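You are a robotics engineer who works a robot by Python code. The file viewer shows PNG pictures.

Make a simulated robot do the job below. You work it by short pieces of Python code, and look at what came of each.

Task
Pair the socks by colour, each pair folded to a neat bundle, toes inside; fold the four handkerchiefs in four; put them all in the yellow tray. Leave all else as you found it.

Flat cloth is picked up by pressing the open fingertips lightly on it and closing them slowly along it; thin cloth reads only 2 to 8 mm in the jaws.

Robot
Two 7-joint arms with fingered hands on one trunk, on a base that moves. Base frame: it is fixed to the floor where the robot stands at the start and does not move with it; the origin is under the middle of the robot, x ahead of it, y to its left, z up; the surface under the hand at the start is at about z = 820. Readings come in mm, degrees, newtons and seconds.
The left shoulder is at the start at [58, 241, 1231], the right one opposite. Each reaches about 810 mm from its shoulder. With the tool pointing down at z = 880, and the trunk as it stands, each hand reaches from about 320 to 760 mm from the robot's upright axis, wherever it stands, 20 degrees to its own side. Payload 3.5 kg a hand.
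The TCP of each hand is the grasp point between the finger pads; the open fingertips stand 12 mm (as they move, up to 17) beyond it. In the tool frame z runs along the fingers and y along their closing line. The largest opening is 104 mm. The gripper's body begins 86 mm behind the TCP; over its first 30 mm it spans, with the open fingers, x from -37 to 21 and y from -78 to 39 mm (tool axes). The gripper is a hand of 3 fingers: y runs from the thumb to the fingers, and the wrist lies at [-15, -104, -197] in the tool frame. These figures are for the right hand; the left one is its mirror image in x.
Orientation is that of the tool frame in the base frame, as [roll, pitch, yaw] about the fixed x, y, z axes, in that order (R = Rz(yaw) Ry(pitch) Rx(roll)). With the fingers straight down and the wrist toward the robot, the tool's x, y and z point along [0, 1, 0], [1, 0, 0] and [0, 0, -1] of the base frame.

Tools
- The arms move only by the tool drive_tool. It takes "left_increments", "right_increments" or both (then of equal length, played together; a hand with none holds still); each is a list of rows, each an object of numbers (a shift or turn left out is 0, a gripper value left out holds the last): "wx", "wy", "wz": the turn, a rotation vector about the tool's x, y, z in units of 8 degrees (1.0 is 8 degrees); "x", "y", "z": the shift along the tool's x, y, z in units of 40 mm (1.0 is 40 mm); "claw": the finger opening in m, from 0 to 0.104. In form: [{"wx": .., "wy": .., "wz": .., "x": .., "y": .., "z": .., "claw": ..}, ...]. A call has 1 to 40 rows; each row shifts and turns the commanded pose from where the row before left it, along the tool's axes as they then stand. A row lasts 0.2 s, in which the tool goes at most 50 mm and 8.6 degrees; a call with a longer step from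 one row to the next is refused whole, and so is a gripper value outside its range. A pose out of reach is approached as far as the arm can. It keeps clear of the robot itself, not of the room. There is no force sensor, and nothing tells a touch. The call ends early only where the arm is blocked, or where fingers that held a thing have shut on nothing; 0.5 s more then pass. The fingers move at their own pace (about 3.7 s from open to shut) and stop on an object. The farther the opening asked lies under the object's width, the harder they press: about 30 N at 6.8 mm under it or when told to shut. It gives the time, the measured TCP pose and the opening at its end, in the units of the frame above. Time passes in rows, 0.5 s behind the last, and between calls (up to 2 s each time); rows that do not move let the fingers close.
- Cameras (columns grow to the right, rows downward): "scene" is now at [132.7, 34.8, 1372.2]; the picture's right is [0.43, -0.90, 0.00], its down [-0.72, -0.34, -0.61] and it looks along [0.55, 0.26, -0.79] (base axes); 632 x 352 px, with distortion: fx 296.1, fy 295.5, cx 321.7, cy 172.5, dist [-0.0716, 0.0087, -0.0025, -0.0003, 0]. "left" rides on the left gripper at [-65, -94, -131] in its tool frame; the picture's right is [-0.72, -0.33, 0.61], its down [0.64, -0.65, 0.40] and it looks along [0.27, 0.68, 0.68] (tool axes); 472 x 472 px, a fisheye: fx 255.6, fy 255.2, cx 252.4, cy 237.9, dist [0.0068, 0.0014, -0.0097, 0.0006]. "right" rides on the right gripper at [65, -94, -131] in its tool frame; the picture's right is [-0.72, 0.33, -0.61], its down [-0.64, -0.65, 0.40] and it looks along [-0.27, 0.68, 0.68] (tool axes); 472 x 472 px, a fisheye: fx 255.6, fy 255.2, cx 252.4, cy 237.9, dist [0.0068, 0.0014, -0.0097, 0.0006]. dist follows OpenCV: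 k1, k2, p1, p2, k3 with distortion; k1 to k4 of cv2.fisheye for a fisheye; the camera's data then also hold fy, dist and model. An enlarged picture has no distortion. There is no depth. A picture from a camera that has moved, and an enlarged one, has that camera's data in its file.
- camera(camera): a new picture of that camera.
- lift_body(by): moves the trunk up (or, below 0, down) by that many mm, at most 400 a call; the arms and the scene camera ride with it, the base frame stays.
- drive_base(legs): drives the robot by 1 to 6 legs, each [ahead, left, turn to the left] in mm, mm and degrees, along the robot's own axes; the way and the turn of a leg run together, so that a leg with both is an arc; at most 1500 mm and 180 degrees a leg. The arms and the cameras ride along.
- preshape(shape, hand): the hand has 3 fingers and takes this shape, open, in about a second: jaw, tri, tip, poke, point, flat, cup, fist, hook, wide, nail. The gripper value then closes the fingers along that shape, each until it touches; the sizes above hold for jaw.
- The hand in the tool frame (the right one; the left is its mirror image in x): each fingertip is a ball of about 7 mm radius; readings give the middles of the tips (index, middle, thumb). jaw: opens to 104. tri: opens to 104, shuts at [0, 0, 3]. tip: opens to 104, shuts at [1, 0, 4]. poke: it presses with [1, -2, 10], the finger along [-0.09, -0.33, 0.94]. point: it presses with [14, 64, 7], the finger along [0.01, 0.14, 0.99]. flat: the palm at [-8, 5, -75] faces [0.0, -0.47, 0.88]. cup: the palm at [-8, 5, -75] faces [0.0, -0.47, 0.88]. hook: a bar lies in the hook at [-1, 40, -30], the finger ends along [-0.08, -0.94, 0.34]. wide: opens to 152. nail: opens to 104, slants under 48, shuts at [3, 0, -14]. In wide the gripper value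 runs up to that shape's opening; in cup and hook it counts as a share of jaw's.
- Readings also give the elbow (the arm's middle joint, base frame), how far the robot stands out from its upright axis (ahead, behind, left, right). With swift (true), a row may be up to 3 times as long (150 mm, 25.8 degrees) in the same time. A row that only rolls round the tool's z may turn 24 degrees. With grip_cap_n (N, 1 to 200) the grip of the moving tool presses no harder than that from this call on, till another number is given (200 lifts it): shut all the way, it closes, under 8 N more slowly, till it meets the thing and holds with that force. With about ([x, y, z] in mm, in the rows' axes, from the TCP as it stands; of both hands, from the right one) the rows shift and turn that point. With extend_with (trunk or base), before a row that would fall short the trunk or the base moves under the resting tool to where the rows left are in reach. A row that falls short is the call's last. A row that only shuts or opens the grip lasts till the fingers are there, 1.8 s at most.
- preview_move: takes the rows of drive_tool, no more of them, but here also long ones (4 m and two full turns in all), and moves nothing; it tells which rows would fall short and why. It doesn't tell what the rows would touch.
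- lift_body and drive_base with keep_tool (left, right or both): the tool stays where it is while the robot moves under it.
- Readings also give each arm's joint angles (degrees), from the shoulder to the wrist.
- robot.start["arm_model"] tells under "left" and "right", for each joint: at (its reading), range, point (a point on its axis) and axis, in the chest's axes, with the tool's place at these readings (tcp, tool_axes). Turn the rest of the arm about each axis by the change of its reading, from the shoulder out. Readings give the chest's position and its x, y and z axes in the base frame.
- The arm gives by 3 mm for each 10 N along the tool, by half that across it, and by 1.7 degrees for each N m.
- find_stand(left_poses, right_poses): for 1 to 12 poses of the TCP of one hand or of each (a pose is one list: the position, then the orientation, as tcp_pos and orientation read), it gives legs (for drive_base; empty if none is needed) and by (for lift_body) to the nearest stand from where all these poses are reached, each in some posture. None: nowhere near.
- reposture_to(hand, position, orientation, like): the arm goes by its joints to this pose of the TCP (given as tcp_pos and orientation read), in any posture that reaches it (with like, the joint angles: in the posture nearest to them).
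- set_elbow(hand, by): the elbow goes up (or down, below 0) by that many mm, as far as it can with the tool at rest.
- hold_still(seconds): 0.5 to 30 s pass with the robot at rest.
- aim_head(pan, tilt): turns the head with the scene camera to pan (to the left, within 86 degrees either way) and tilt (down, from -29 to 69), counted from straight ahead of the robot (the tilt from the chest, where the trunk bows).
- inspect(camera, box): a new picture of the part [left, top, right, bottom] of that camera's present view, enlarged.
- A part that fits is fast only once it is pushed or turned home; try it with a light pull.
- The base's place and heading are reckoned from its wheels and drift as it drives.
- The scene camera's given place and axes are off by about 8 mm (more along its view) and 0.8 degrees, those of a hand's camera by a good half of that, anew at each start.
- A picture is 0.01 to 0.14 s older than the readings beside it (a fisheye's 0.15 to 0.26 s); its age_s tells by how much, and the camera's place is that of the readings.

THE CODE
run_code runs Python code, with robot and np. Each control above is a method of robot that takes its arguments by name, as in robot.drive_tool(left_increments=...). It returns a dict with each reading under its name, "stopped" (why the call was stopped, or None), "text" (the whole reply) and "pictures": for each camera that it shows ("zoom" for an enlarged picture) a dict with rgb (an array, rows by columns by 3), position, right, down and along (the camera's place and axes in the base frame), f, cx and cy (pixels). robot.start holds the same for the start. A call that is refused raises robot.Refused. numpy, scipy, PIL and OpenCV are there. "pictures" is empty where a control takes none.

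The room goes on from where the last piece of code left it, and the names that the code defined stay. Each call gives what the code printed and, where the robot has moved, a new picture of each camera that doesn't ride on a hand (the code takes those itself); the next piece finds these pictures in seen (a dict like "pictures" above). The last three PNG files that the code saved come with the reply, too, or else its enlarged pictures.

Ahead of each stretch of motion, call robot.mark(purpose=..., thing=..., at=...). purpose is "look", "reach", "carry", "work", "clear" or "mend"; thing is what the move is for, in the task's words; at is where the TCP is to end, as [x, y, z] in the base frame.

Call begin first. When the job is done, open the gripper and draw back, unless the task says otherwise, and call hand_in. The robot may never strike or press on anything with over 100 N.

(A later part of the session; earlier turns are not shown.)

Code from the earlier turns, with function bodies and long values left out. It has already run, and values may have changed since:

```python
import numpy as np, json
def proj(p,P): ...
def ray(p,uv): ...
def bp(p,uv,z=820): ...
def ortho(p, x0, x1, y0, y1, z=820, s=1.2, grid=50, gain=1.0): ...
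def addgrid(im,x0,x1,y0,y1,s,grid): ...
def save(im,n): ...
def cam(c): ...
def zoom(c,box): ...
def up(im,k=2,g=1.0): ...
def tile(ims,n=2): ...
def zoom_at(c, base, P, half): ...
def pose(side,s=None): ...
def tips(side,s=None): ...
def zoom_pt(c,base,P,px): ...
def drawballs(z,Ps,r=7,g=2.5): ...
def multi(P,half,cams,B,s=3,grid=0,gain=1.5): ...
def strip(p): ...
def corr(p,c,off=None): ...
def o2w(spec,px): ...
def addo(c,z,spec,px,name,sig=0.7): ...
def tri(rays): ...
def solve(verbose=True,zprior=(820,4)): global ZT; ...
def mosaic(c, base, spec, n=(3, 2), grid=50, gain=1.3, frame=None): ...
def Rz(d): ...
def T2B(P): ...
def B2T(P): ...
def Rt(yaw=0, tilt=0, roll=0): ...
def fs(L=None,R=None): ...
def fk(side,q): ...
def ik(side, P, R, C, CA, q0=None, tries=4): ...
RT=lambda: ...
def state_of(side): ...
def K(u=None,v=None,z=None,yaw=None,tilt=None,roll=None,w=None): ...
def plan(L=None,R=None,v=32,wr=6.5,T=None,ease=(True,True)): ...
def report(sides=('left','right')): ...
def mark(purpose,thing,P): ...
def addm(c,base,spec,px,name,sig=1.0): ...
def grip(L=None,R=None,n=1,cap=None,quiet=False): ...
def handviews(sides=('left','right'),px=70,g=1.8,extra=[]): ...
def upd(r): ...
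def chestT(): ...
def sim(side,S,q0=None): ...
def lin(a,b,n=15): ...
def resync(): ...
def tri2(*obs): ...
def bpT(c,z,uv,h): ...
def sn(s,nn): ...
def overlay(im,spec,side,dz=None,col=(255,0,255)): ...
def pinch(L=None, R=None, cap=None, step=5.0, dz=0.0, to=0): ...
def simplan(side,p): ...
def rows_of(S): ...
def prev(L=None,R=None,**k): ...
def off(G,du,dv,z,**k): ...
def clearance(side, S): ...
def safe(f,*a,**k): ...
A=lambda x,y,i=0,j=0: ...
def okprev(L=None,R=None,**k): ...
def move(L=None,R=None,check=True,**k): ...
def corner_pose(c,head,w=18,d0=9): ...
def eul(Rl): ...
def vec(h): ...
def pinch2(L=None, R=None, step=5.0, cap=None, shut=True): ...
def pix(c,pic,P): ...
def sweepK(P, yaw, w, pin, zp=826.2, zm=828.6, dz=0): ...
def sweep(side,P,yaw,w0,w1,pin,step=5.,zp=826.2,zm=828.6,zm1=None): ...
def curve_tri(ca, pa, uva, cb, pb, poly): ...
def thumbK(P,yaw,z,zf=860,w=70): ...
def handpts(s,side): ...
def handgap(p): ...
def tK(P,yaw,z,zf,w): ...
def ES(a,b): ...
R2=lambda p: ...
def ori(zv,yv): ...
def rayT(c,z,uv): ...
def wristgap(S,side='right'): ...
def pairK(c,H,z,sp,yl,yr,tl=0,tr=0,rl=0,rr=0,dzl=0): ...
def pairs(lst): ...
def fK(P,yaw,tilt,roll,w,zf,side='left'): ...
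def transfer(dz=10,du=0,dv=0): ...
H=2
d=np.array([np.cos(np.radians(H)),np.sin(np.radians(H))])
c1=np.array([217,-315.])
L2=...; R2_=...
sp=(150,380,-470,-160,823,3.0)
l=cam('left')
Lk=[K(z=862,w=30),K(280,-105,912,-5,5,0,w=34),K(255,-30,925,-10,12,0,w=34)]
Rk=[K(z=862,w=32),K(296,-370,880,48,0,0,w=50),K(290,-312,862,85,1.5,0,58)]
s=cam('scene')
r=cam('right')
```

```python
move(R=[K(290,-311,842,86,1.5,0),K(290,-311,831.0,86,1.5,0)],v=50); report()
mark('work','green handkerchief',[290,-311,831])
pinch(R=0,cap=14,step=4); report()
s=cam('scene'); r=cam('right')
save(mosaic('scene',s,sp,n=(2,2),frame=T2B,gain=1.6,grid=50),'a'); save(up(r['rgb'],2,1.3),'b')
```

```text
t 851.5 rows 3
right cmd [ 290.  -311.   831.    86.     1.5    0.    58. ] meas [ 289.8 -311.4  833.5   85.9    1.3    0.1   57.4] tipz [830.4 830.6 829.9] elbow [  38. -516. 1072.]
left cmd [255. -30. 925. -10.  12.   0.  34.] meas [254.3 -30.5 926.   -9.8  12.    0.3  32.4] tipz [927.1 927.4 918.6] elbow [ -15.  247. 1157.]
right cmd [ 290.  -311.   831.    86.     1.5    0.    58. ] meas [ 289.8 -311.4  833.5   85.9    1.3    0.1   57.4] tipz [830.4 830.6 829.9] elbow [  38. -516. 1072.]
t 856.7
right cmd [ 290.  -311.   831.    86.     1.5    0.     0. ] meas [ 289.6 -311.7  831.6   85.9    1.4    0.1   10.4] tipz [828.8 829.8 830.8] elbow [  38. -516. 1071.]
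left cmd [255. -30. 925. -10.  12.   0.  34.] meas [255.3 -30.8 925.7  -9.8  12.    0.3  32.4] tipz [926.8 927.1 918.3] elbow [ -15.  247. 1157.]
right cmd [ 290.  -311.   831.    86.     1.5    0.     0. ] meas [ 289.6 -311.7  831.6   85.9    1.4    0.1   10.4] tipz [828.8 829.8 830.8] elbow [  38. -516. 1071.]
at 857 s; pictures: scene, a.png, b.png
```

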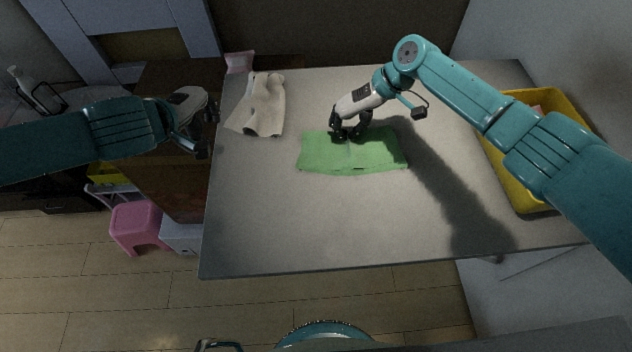

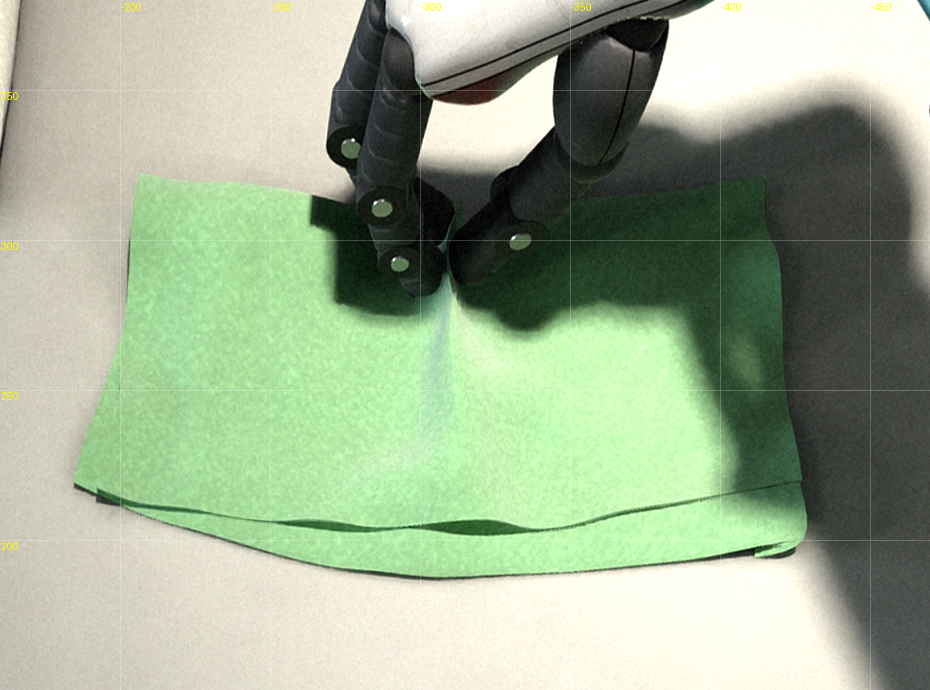

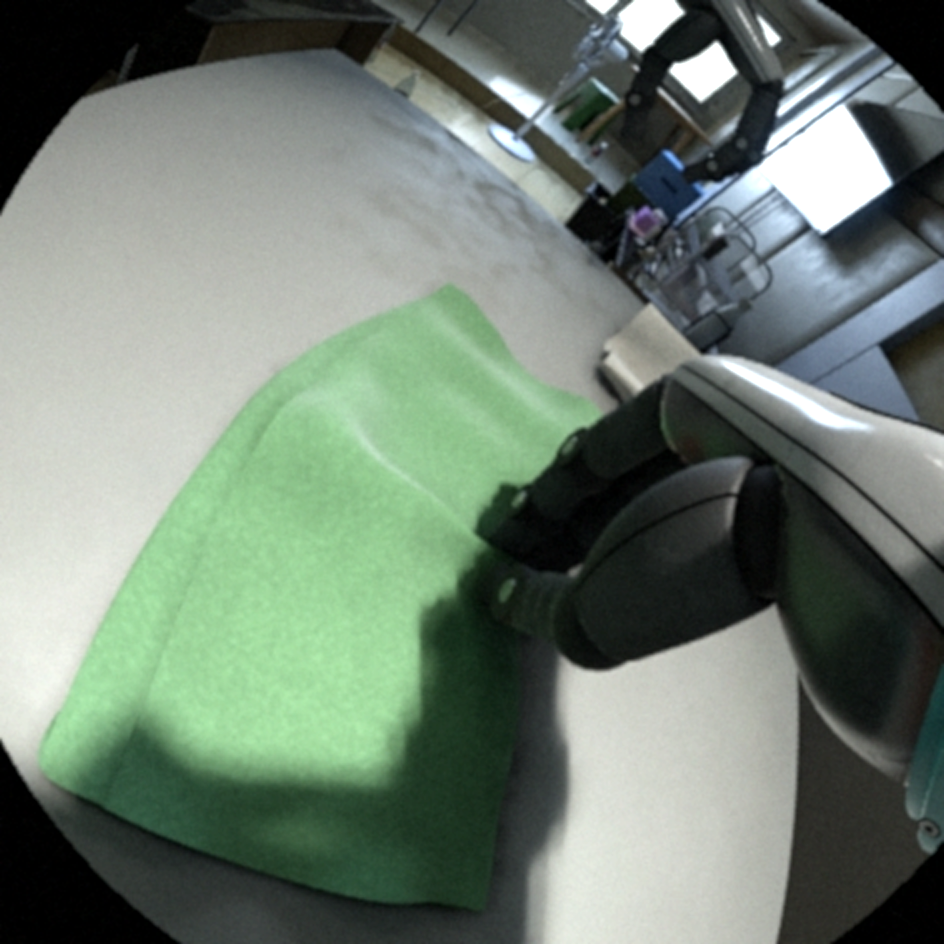

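```python
Rk=[K(287,-311,850,86,1,6),K(274,-310,884,86,0,16)]
prev(R=Rk); move(R=Rk,v=40); report()
s=cam('scene'); r=cam('right'); l=cam('left')
za=zoom_at('scene',s,T2B([245,-312,845]),62); save(up(za['rgb'],2,1.5),'a'); save(up(r['rgb'],2,1.3),'b'); save(up(l['rgb'],2,1.3),'c')
```

```text
4 rows ['every row is in reach']
right max err 0.1 elbow v min -515.0 end [  66. -481. 1114.] q [ 70.   9. -53.  34.  90. -85. -67.]
t 858.0 rows 4
right cmd [ 274. -310.  884.   86.    0.   16.    0.] meas [ 273.2 -310.4  883.9   86.1    0.1   16.    10.4] tipz [882.4 879.1 883.7] elbow [  65. -482. 1113.]
left cmd [255. -30. 925. -10.  12.   0.  34.] meas [255.4 -30.8 925.7  -9.8  11.9   0.3  32.4] tipz [926.7 927.  918.3] elbow [ -15.  247. 1157.]
right cmd [ 274. -310.  884.   86.    0.   16.    0.] meas [ 273.2 -310.4  883.9   86.1    0.1   16.    10.4] tipz [882.4 879.1 883.7] elbow [  65. -482. 1113.]
at 858 s; pictures: scene, a.png, b.png, c.png
```

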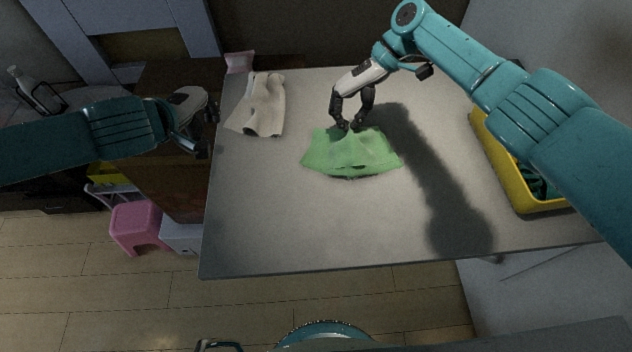

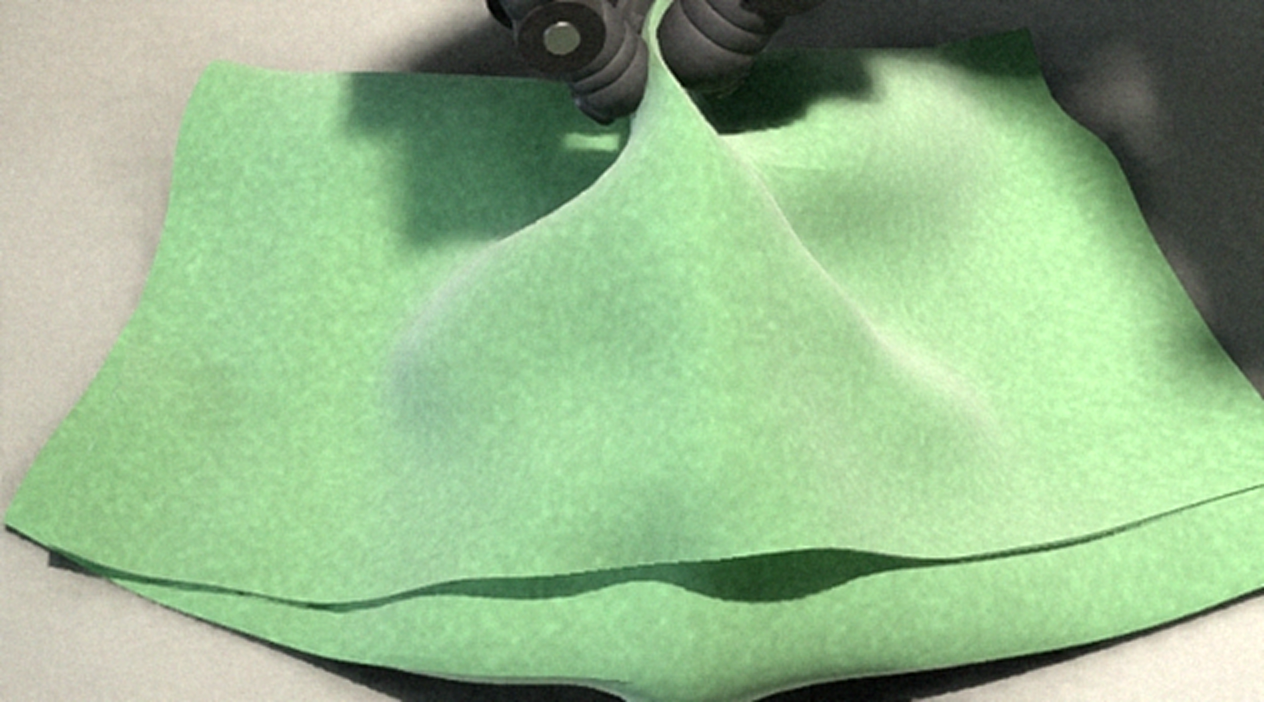

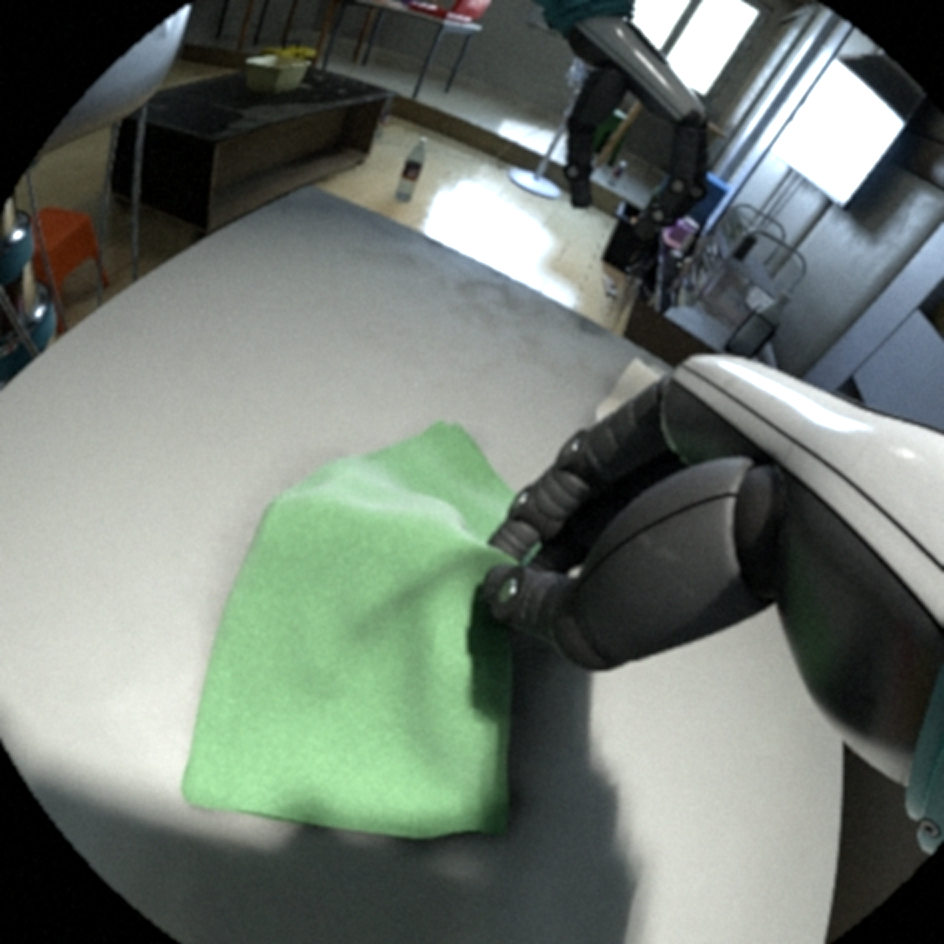

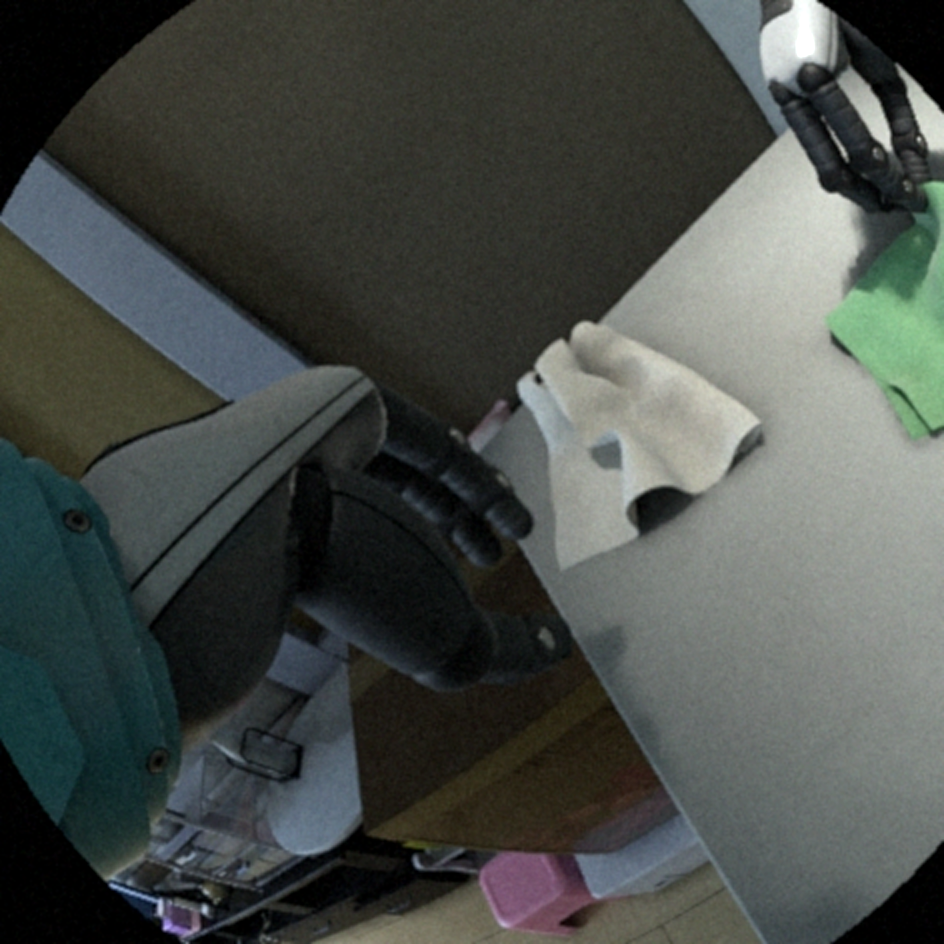

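```python
move(R=[K(288,-311,848,86,1,4),K(290,-311,835,86,1.5,0)],v=50)
mark('reach','green handkerchief',[240,-309,831])
try: move(R=[K(290,-311,836,w=30)],v=30)
except RuntimeError: resync()
move(R=[K(284,-311,856,w=46),K(243,-310,852,88,1.5,0,w=58)],v=50); report()
s=cam('scene'); r=cam('right')
save(mosaic('scene',s,sp,n=(2,2),frame=T2B,gain=1.6,grid=50),'a'); save(up(r['rgb'],2,1.3),'b')
```

```text
t 859.4 rows 4
right cmd [ 290.  -311.   835.    86.     1.5    0.     0. ] meas [ 289.8 -310.8  835.    86.     1.4   -0.1   10.4] tipz [832.1 833.2 834.2] elbow [  39. -519. 1073.]
t 860.7 rows 2
right cmd [ 290.  -311.   836.    86.     1.5    0.    30. ] meas [ 289.6 -311.2  835.4   86.     1.3   -0.1   29.2] tipz [832.2 831.4 832. ] elbow [  39. -520. 1073.]
t 861.9 rows 3
right cmd [ 243.  -310.   852.    88.     1.5    0.    58. ] meas [ 241.7 -310.4  852.3   88.     1.4    0.    56.4] tipz [849.4 849.5 848.4] elbow [  13. -564. 1060.]
left cmd [255. -30. 925. -10.  12.   0.  34.] meas [255.4 -30.5 925.5  -9.8  11.9   0.2  32.4] tipz [926.6 926.8 918.1] elbow [ -15.  247. 1156.]
right cmd [ 243.  -310.   852.    88.     1.5    0.    58. ] meas [ 241.7 -310.4  852.3   88.     1.4    0.    56.4] tipz [849.4 849.5 848.4] elbow [  13. -564. 1060.]
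at 862 s; pictures: scene, a.png, b.png
```

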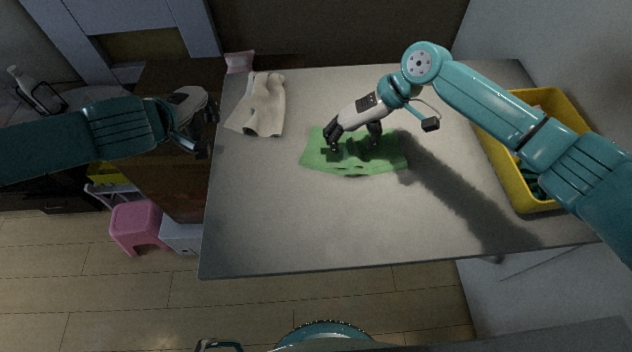

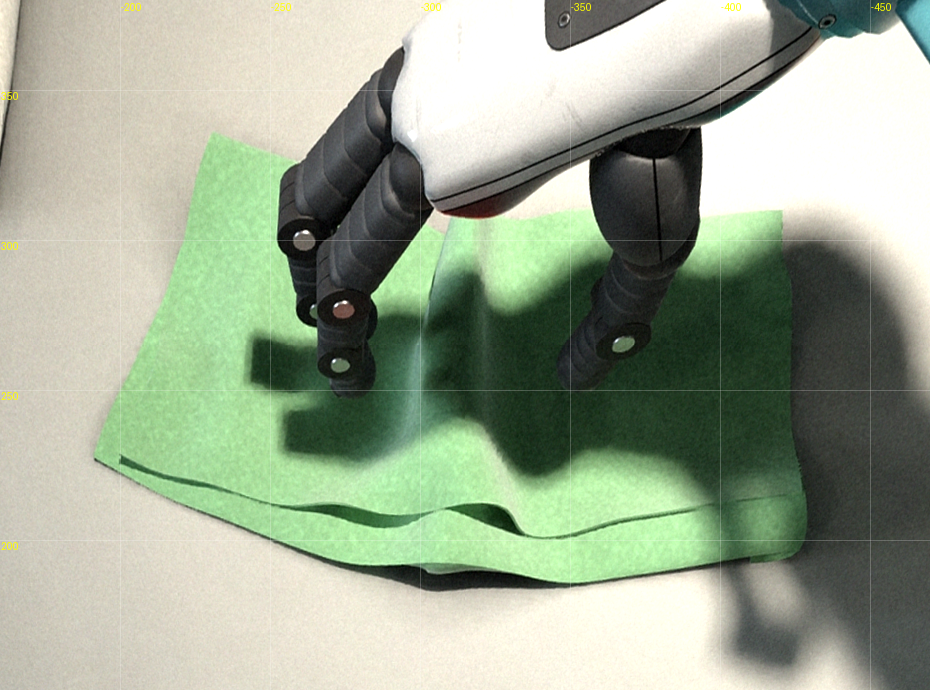

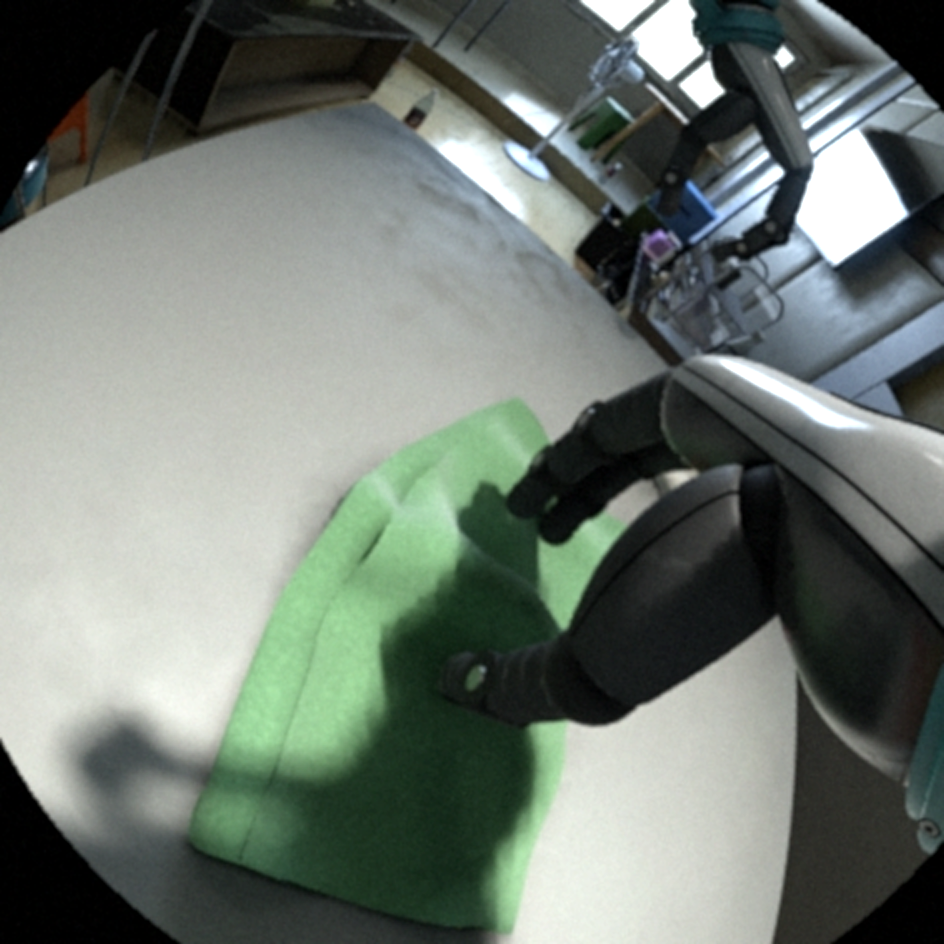

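```python
move(R=[K(237,-309,831.2,87,1.5,0)],v=45)
mark('work','green handkerchief',[237,-309,831])
pinch(R=0,cap=14,step=4); report()
s=cam('scene'); r=cam('right')
save(mosaic('scene',s,sp,n=(2,2),frame=T2B,gain=1.6,grid=50),'a'); save(up(r['rgb'],2,1.3),'b')
```

```text
t 862.8 rows 2
right cmd [ 237.  -309.   831.2   87.     1.5    0.    58. ] meas [ 236.9 -309.3  833.1   87.     1.2    0.    57. ] tipz [830.  830.2 829.3] elbow [   7. -562. 1051.]
t 868.8
right cmd [ 237.  -309.   831.2   87.     1.5    0.     0. ] meas [ 236.7 -308.8  833.6   87.     1.5    0.     9.2] tipz [830.6 831.1 832.7] elbow [   7. -562. 1051.]
left cmd [255. -30. 925. -10.  12.   0.  34.] meas [254.9 -30.6 925.8  -9.8  12.    0.3  32.4] tipz [926.9 927.2 918.4] elbow [ -15.  247. 1156.]
right cmd [ 237.  -309.   831.2   87.     1.5    0.     0. ] meas [ 236.7 -308.8  833.6   87.     1.5    0.     9.2] tipz [830.6 831.1 832.7] elbow [   7. -562. 1051.]
at 869 s; pictures: scene, a.png, b.png
```

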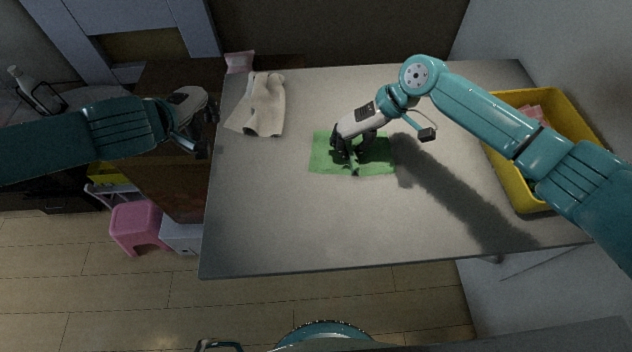

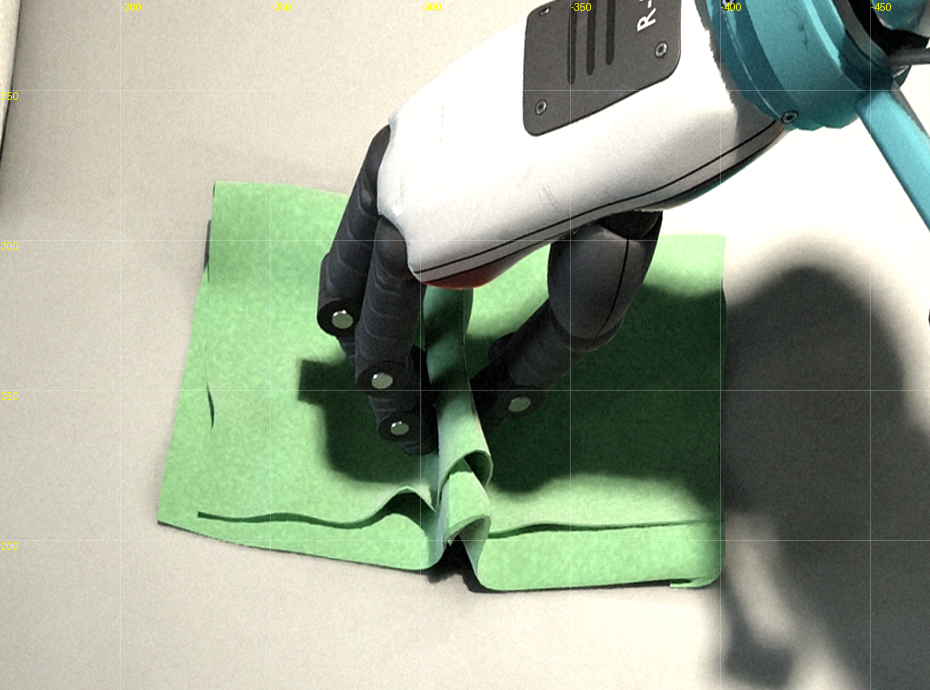

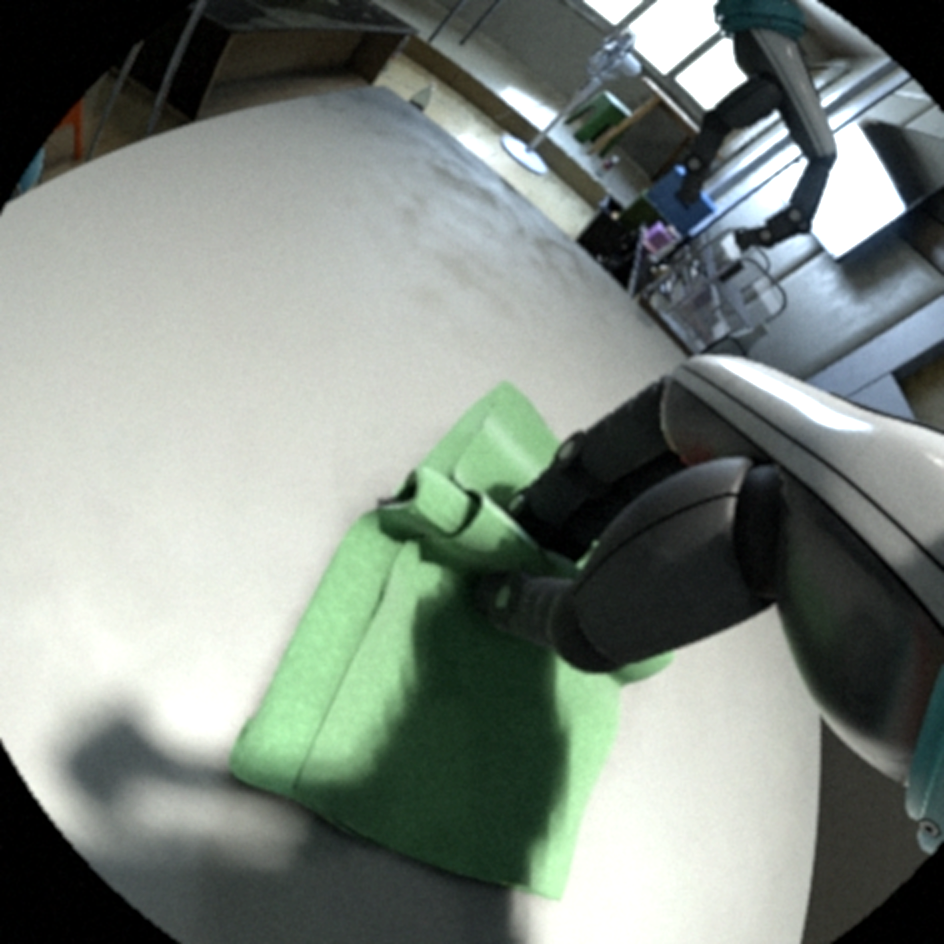

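```python
R0=[K(237,-310,858,87,1,0)]
Rk=[K(238,-325,950,80,0,0),K(246,-410,995,35,0,0),K(264,-530,1002,-30,-4,2),K(274,-640,1002,-78,-4,3)]
prev(R=R0+Rk); print(wristgap(plan(R=R0+Rk)['right'][1]).min(), clearance('right',plan(R=R0+Rk)['right'][1]))
mark('carry','green handkerchief',[276,-690,870])
move(R=R0,v=40)
move(R=Rk,v=110,wr=42); report()
s=cam('scene'); r=cam('right')
save(up(s['rgb'],2,1.3),'a'); save(up(r['rgb'],2,1.3),'b')
```

```text
30 rows ['every row is in reach']
right max err 0.5 elbow v min -672.0 end [ -17. -658. 1121.] q [  61.   46.  -41.   89.   29. -113.   93.]
111.0 -700
t 869.9 rows 3
right cmd [ 237. -310.  858.   87.    1.    0.    0.] meas [ 236.3 -311.1  857.7   87.     0.8    0.1    8.4] tipz [854.6 855.  856.9] elbow [   9. -569. 1059.]
t 878.1 rows 38
right cmd [ 274. -640. 1002.  -78.   -4.    3.    0.] meas [ 273.4 -640.  1001.9  -77.8   -4.     3.1    8.4] tipz [ 998.5  997.8 1000.5] elbow [ -18. -659. 1122.]
left cmd [255. -30. 925. -10.  12.   0.  34.] meas [255.1 -30.6 925.6  -9.8  11.9   0.3  32.4] tipz [926.6 926.9 918.2] elbow [ -15.  247. 1157.]
right cmd [ 274. -640. 1002.  -78.   -4.    3.    0.] meas [ 273.4 -640.  1001.9  -77.8   -4.     3.1    8.4] tipz [ 998.5  997.8 1000.5] elbow [ -18. -659. 1122.]
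at 879 s; pictures: scene, a.png, b.png
```

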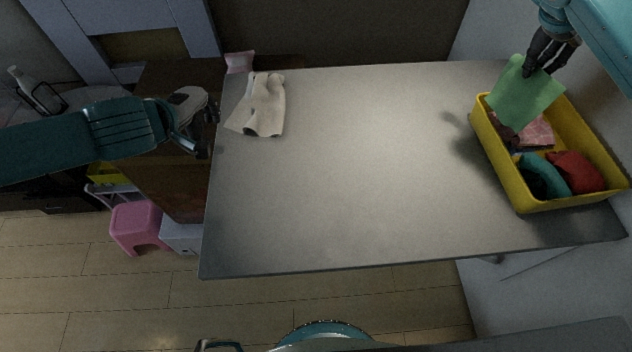

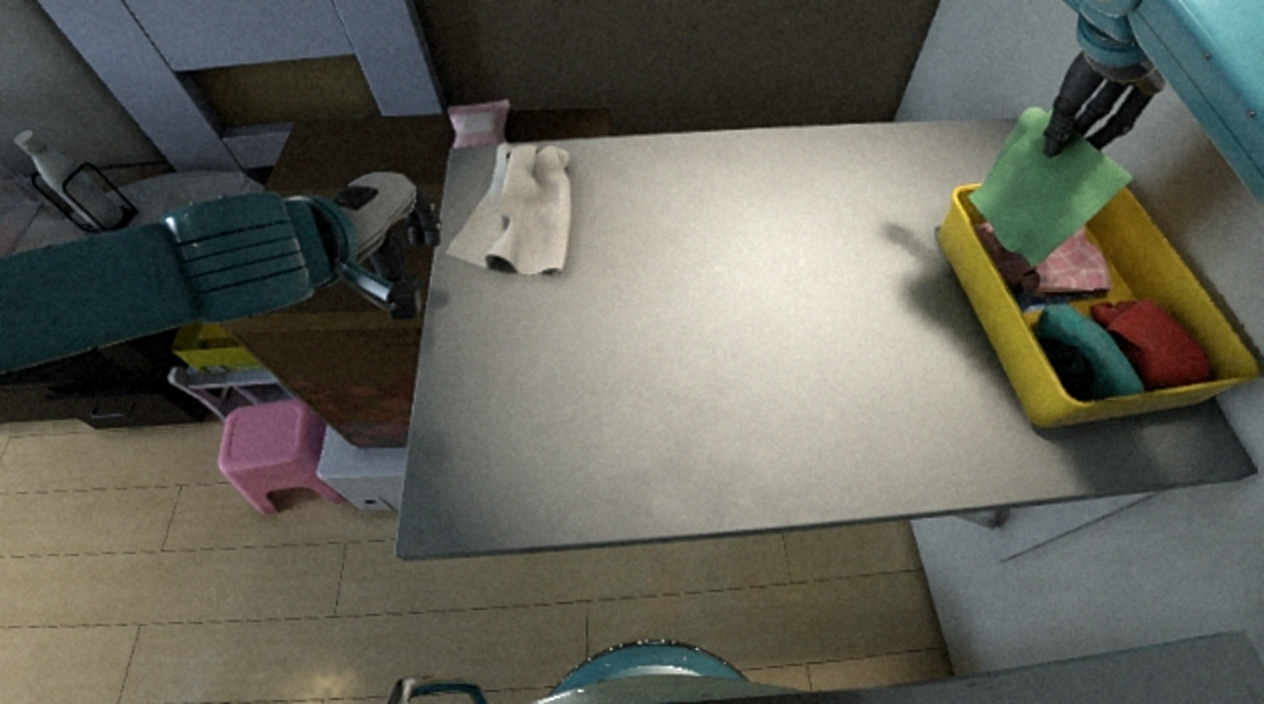

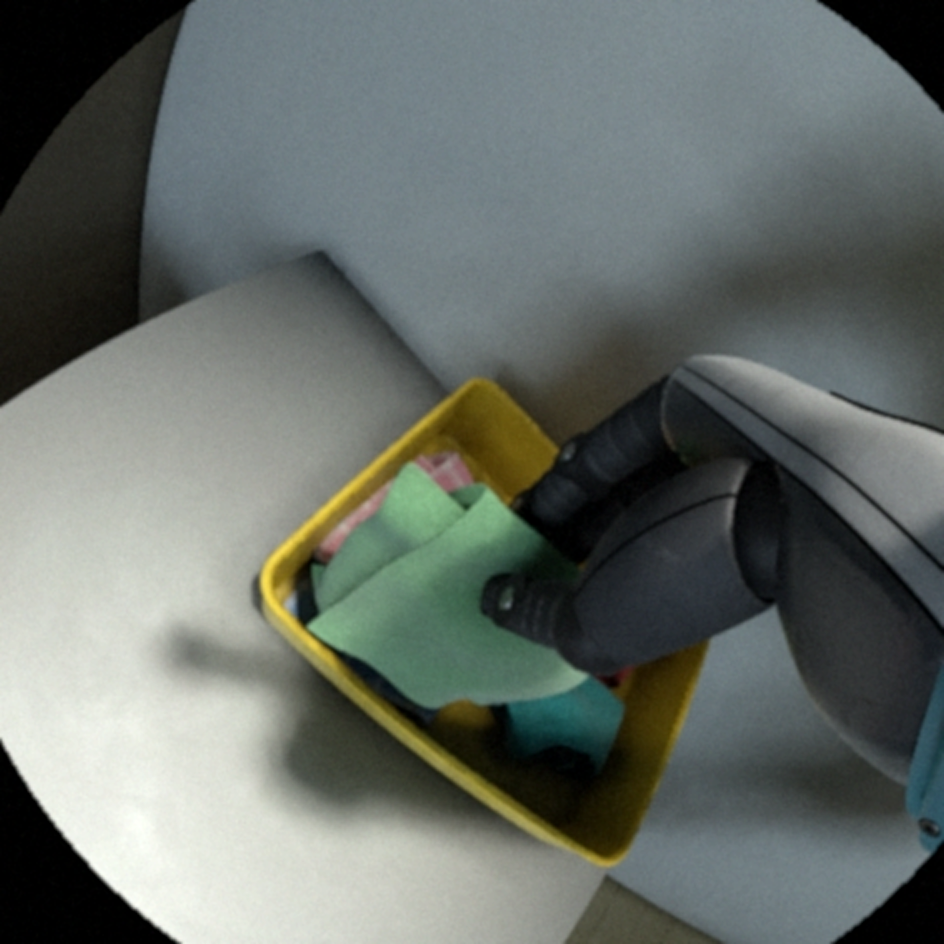

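```python
print('far bottom',tri2(('scene',s,(971/2,198/2)),('right',r,(308/2,626/2))))
print('near bottom',tri2(('scene',s,(1035/2,265/2)),('right',r,(432/2,708/2))))
print('near top',tri2(('scene',s,(1131/2,178/2)),('right',r,(586/2,679/2))))
za=zoom_at('scene',s,T2B([270,-660,930]),50); save(up(za['rgb'],2,1.6),'a')
l=cam('left'); 
zb=robot.inspect(camera='right',box=[120,200,330,410])['pictures']['zoom']; save(up(zb['rgb'],2,1.3),'b')
print(bpT('scene',s,(1108/2,290/2),845),bpT('scene',s,(1080/2,211/2),845),bpT('scene',s,(978/2,224/2),835),bpT('scene',s,(1012/2,292/2),835))
```

```text
far bottom (array([ 304.3, -607.5,  907.5]), np.float64(0.6))
near bottom (array([ 222. , -638.6,  890.6]), np.float64(13.4))
near top (array([ 218.1, -655.8, 1004.7]), np.float64(20.0))
[[ 212.  -767.8  845. ]] [[ 332.3 -794.3  845. ]] [[ 329.9 -661.8  835. ]] [[ 226.1 -661.   835. ]]
at 879 s; pictures: a.png, b.png
```

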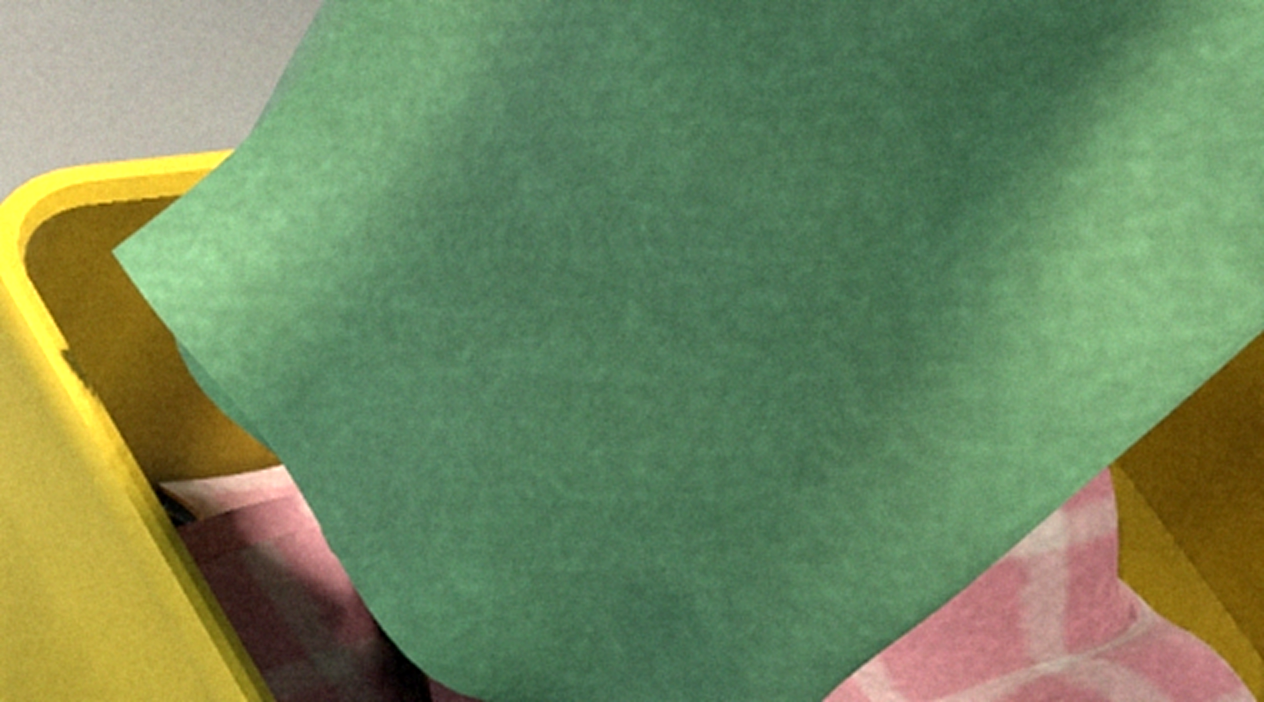

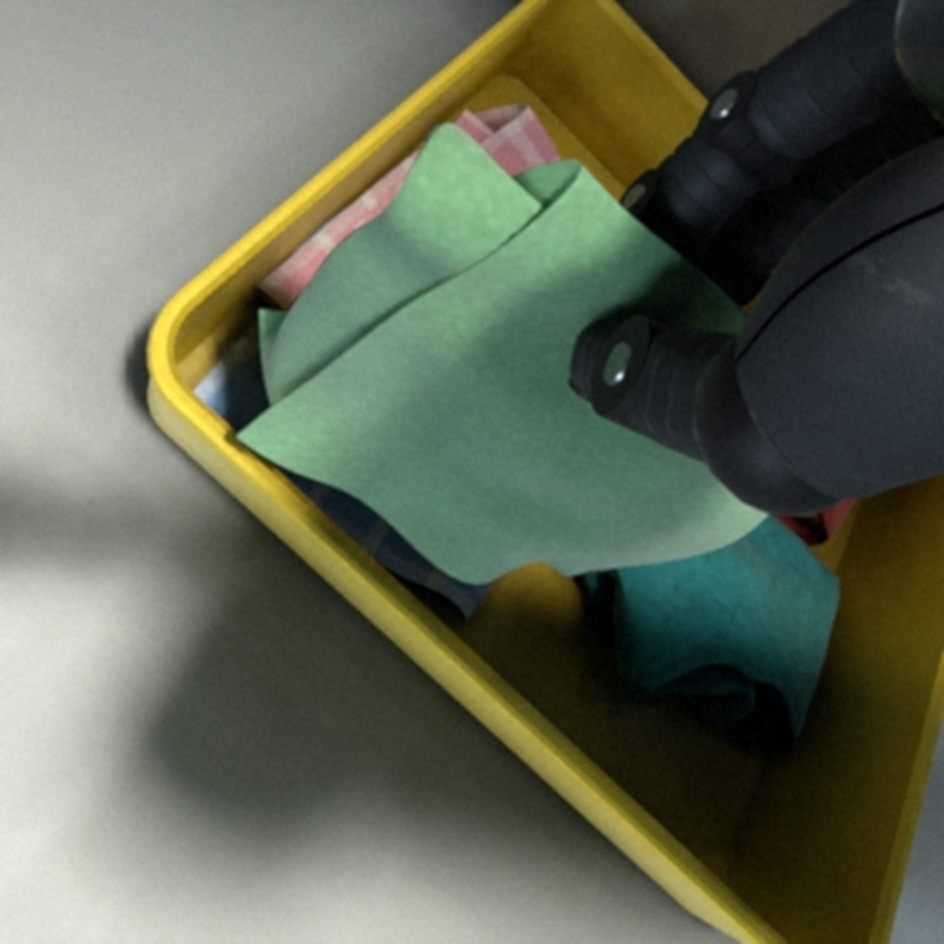

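```python
for yw,tl in ((-88,28),(-84,26),(-80,24)):
    Rk=[K(274,-715,992,(yw-78)/2,14,3),K(274,-770,966,yw,tl,3),K(274,-750,938,yw,tl,3),K(274,-724,912,yw,tl,3),K(274,-700,886,yw,tl-6,2),K(274,-684,864,yw,12,1),K(274,-678,850,yw,6,0)]
    print(yw,tl); prev(R=Rk); print(wristgap(plan(R=Rk)['right'][1]).min(), clearance('right',plan(R=Rk)['right'][1]))
```

```text
-88 28
13 rows ['every row is in reach']
right max err 0.3 elbow v min -669.0 end [ -15. -619. 1071.] q [ 53.  37. -50.  67.  14. -98. 105.]
61.0 -796
-84 26
12 rows ['every row is in reach']
right max err 0.4 elbow v min -673.0 end [ -22. -627. 1072.] q [ 52.  39. -50.  70.  15. -96. 103.]
61.0 -794
-80 24
12 rows ['every row is in reach']
right max err 0.4 elbow v min -682.0 end [ -29. -635. 1072.] q [ 51.  41. -51.  73.  15. -94. 101.]
61.0 -799
at 879 s; pictures: scene
```

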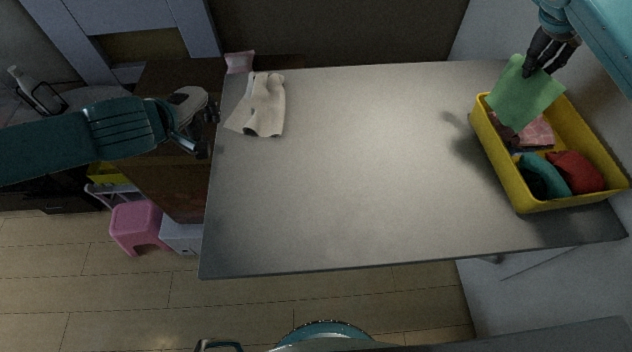

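```python
yw,tl=-88,28
Rk=[K(274,-715,992,(yw-78)/2,14,3),K(274,-770,966,yw,tl,3),K(274,-752,938,yw,tl,3),K(274,-728,914,yw,tl,3)]
move(R=Rk,v=80,wr=30); report()
s=cam('scene'); r=cam('right')
za=zoom_at('scene',s,T2B([270,-730,880]),60); save(up(za['rgb'],2,1.8),'a'); save(up(r['rgb'],2,1.4),'b')
```

```text
t 881.8 rows 13
right cmd [ 274. -728.  914.  -88.   28.    3.    0.] meas [ 273.1 -728.2  913.5  -88.1   28.1    2.9    8.4] tipz [915.1 915.3 910.7] elbow [ -20. -635. 1083.]
left cmd [255. -30. 925. -10.  12.   0.  34.] meas [255.1 -30.6 925.7  -9.8  11.9   0.3  32.4] tipz [926.7 927.  918.3] elbow [ -15.  247. 1156.]
right cmd [ 274. -728.  914.  -88.   28.    3.    0.] meas [ 273.1 -728.2  913.5  -88.1   28.1    2.9    8.4] tipz [915.1 915.3 910.7] elbow [ -20. -635. 1083.]
at 882 s; pictures: scene, a.png, b.png
```

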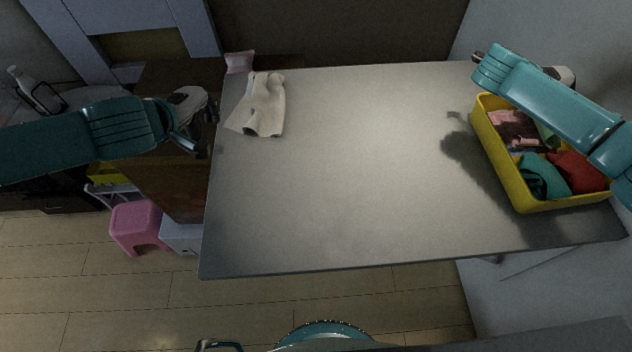

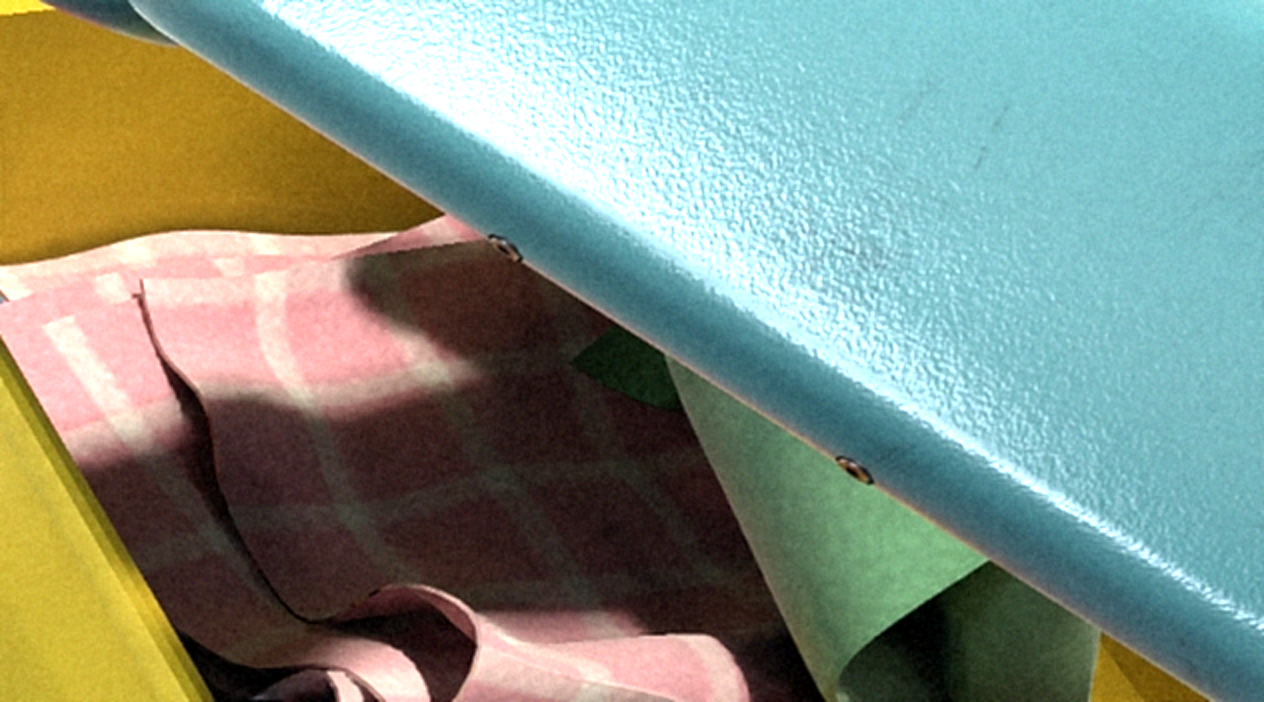

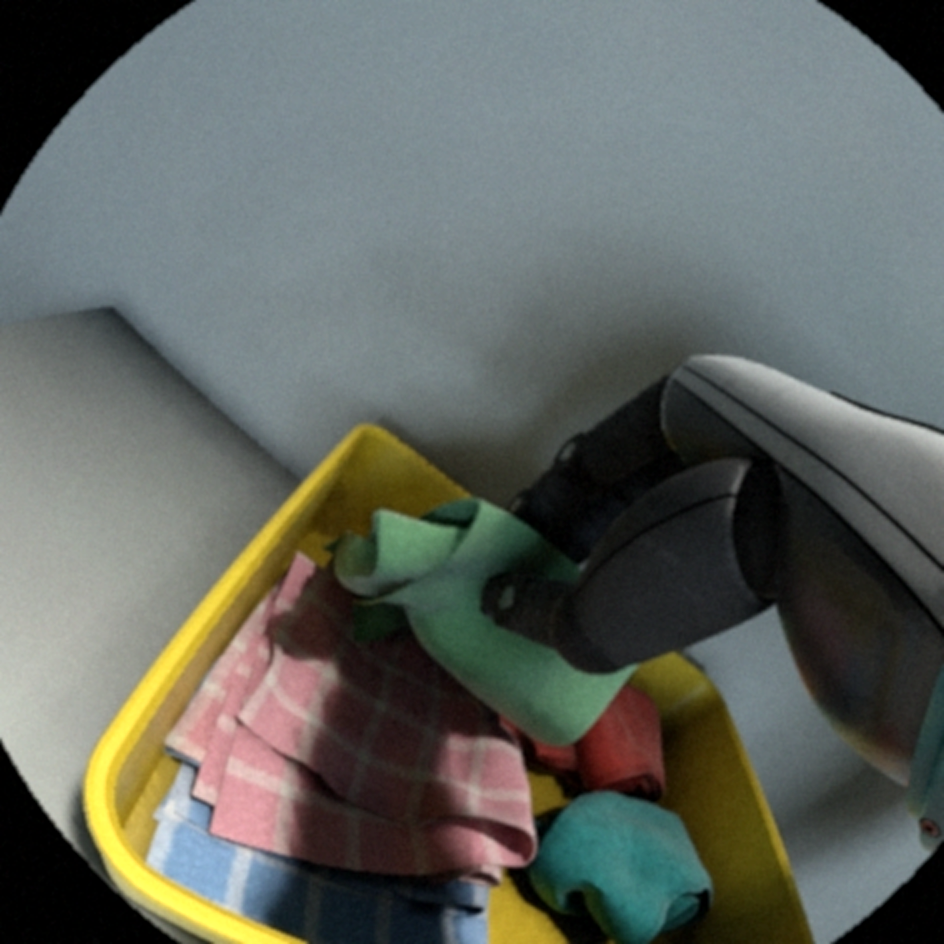

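```python
zb=robot.inspect(camera='right',box=[140,230,330,400])['pictures']['zoom']; save(up(zb['rgb'],2,1.8),'a')
print(tri2(('scene',za,(572/2,366/2)),('right',r,(355/2,637/2))))
for p in ((300,552),(163,745),(212,833),(530,860),(510,730),(148,860)):
    print(p,bpT('right',r,(p[0]/2,p[1]/2),838).round())
for p in ((365,425),(92,790),(700,662)):
    print('rim',p,bpT('right',r,(p[0]/2,p[1]/2),882).round())
```

```text
(array([ 294.6, -744.7,  840. ]), np.float64(1.2))
(300, 552) [[ 334. -772.  838.]]
(163, 745) [[ 332. -657.  838.]]
(212, 833) [[ 309. -642.  838.]]
(530, 860) [[ 194. -687.  838.]]
(510, 730) [[ 208. -752.  838.]]
(148, 860) [[ 320. -623.  838.]]
rim (365, 425) [[ 349. -830.  882.]]
rim (92, 790) [[ 338. -618.  882.]]
rim (700, 662) [[  62. -870.  882.]]
at 882 s; pictures: a.png
```

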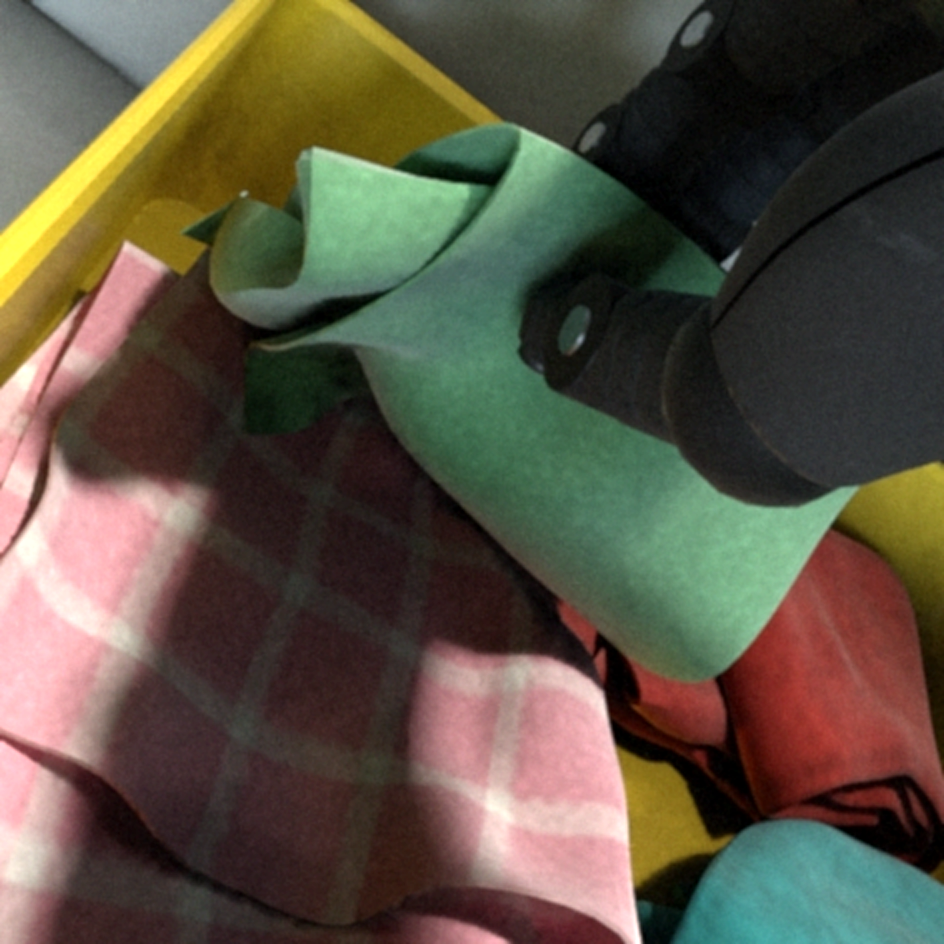

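```python
Rk=[K(274,-742,950,yw,tl,3),K(274,-788,960,yw,tl,3),K(274,-806,944,yw,tl-2,3),K(274,-804,926,yw,tl-2,3),K(274,-770,924,yw,tl,3),K(274,-742,913,yw,tl,3)]
prev(R=Rk); c_=clearance('right',plan(R=Rk)['right'][1]); print(c_,wristgap(plan(R=Rk)['right'][1]).min())
if c_>-838:
    mark('mend','green handkerchief',[274,-742,913])
    move(R=Rk,v=60); report()
    s=cam('scene'); r=cam('right')
    zb=robot.inspect(camera='right',box=[120,220,340,420])['pictures']['zoom']; save(up(zb['rgb'],2,1.8),'a')
```

```text
8 rows ['every row is in reach']
right max err 0.4 elbow v min -665.0 end [ -22. -639. 1085.] q [  55.   42.  -57.   72.   -1. -103.  107.]
-833 77.0
t 883.6 rows 5
right cmd [ 274. -742.  913.  -88.   28.    3.    0.] meas [ 272.8 -742.5  913.1  -88.1   28.1    2.9    8.4] tipz [914.7 914.9 910.3] elbow [ -22. -639. 1085.]
left cmd [255. -30. 925. -10.  12.   0.  34.] meas [255.1 -30.7 925.8  -9.8  11.9   0.3  32.4] tipz [926.8 927.1 918.4] elbow [ -15.  247. 1156.]
right cmd [ 274. -742.  913.  -88.   28.    3.    0.] meas [ 272.8 -742.5  913.1  -88.1   28.1    2.9    8.4] tipz [914.7 914.9 910.3] elbow [ -22. -639. 1085.]
at 885 s; pictures: scene, a.png
```

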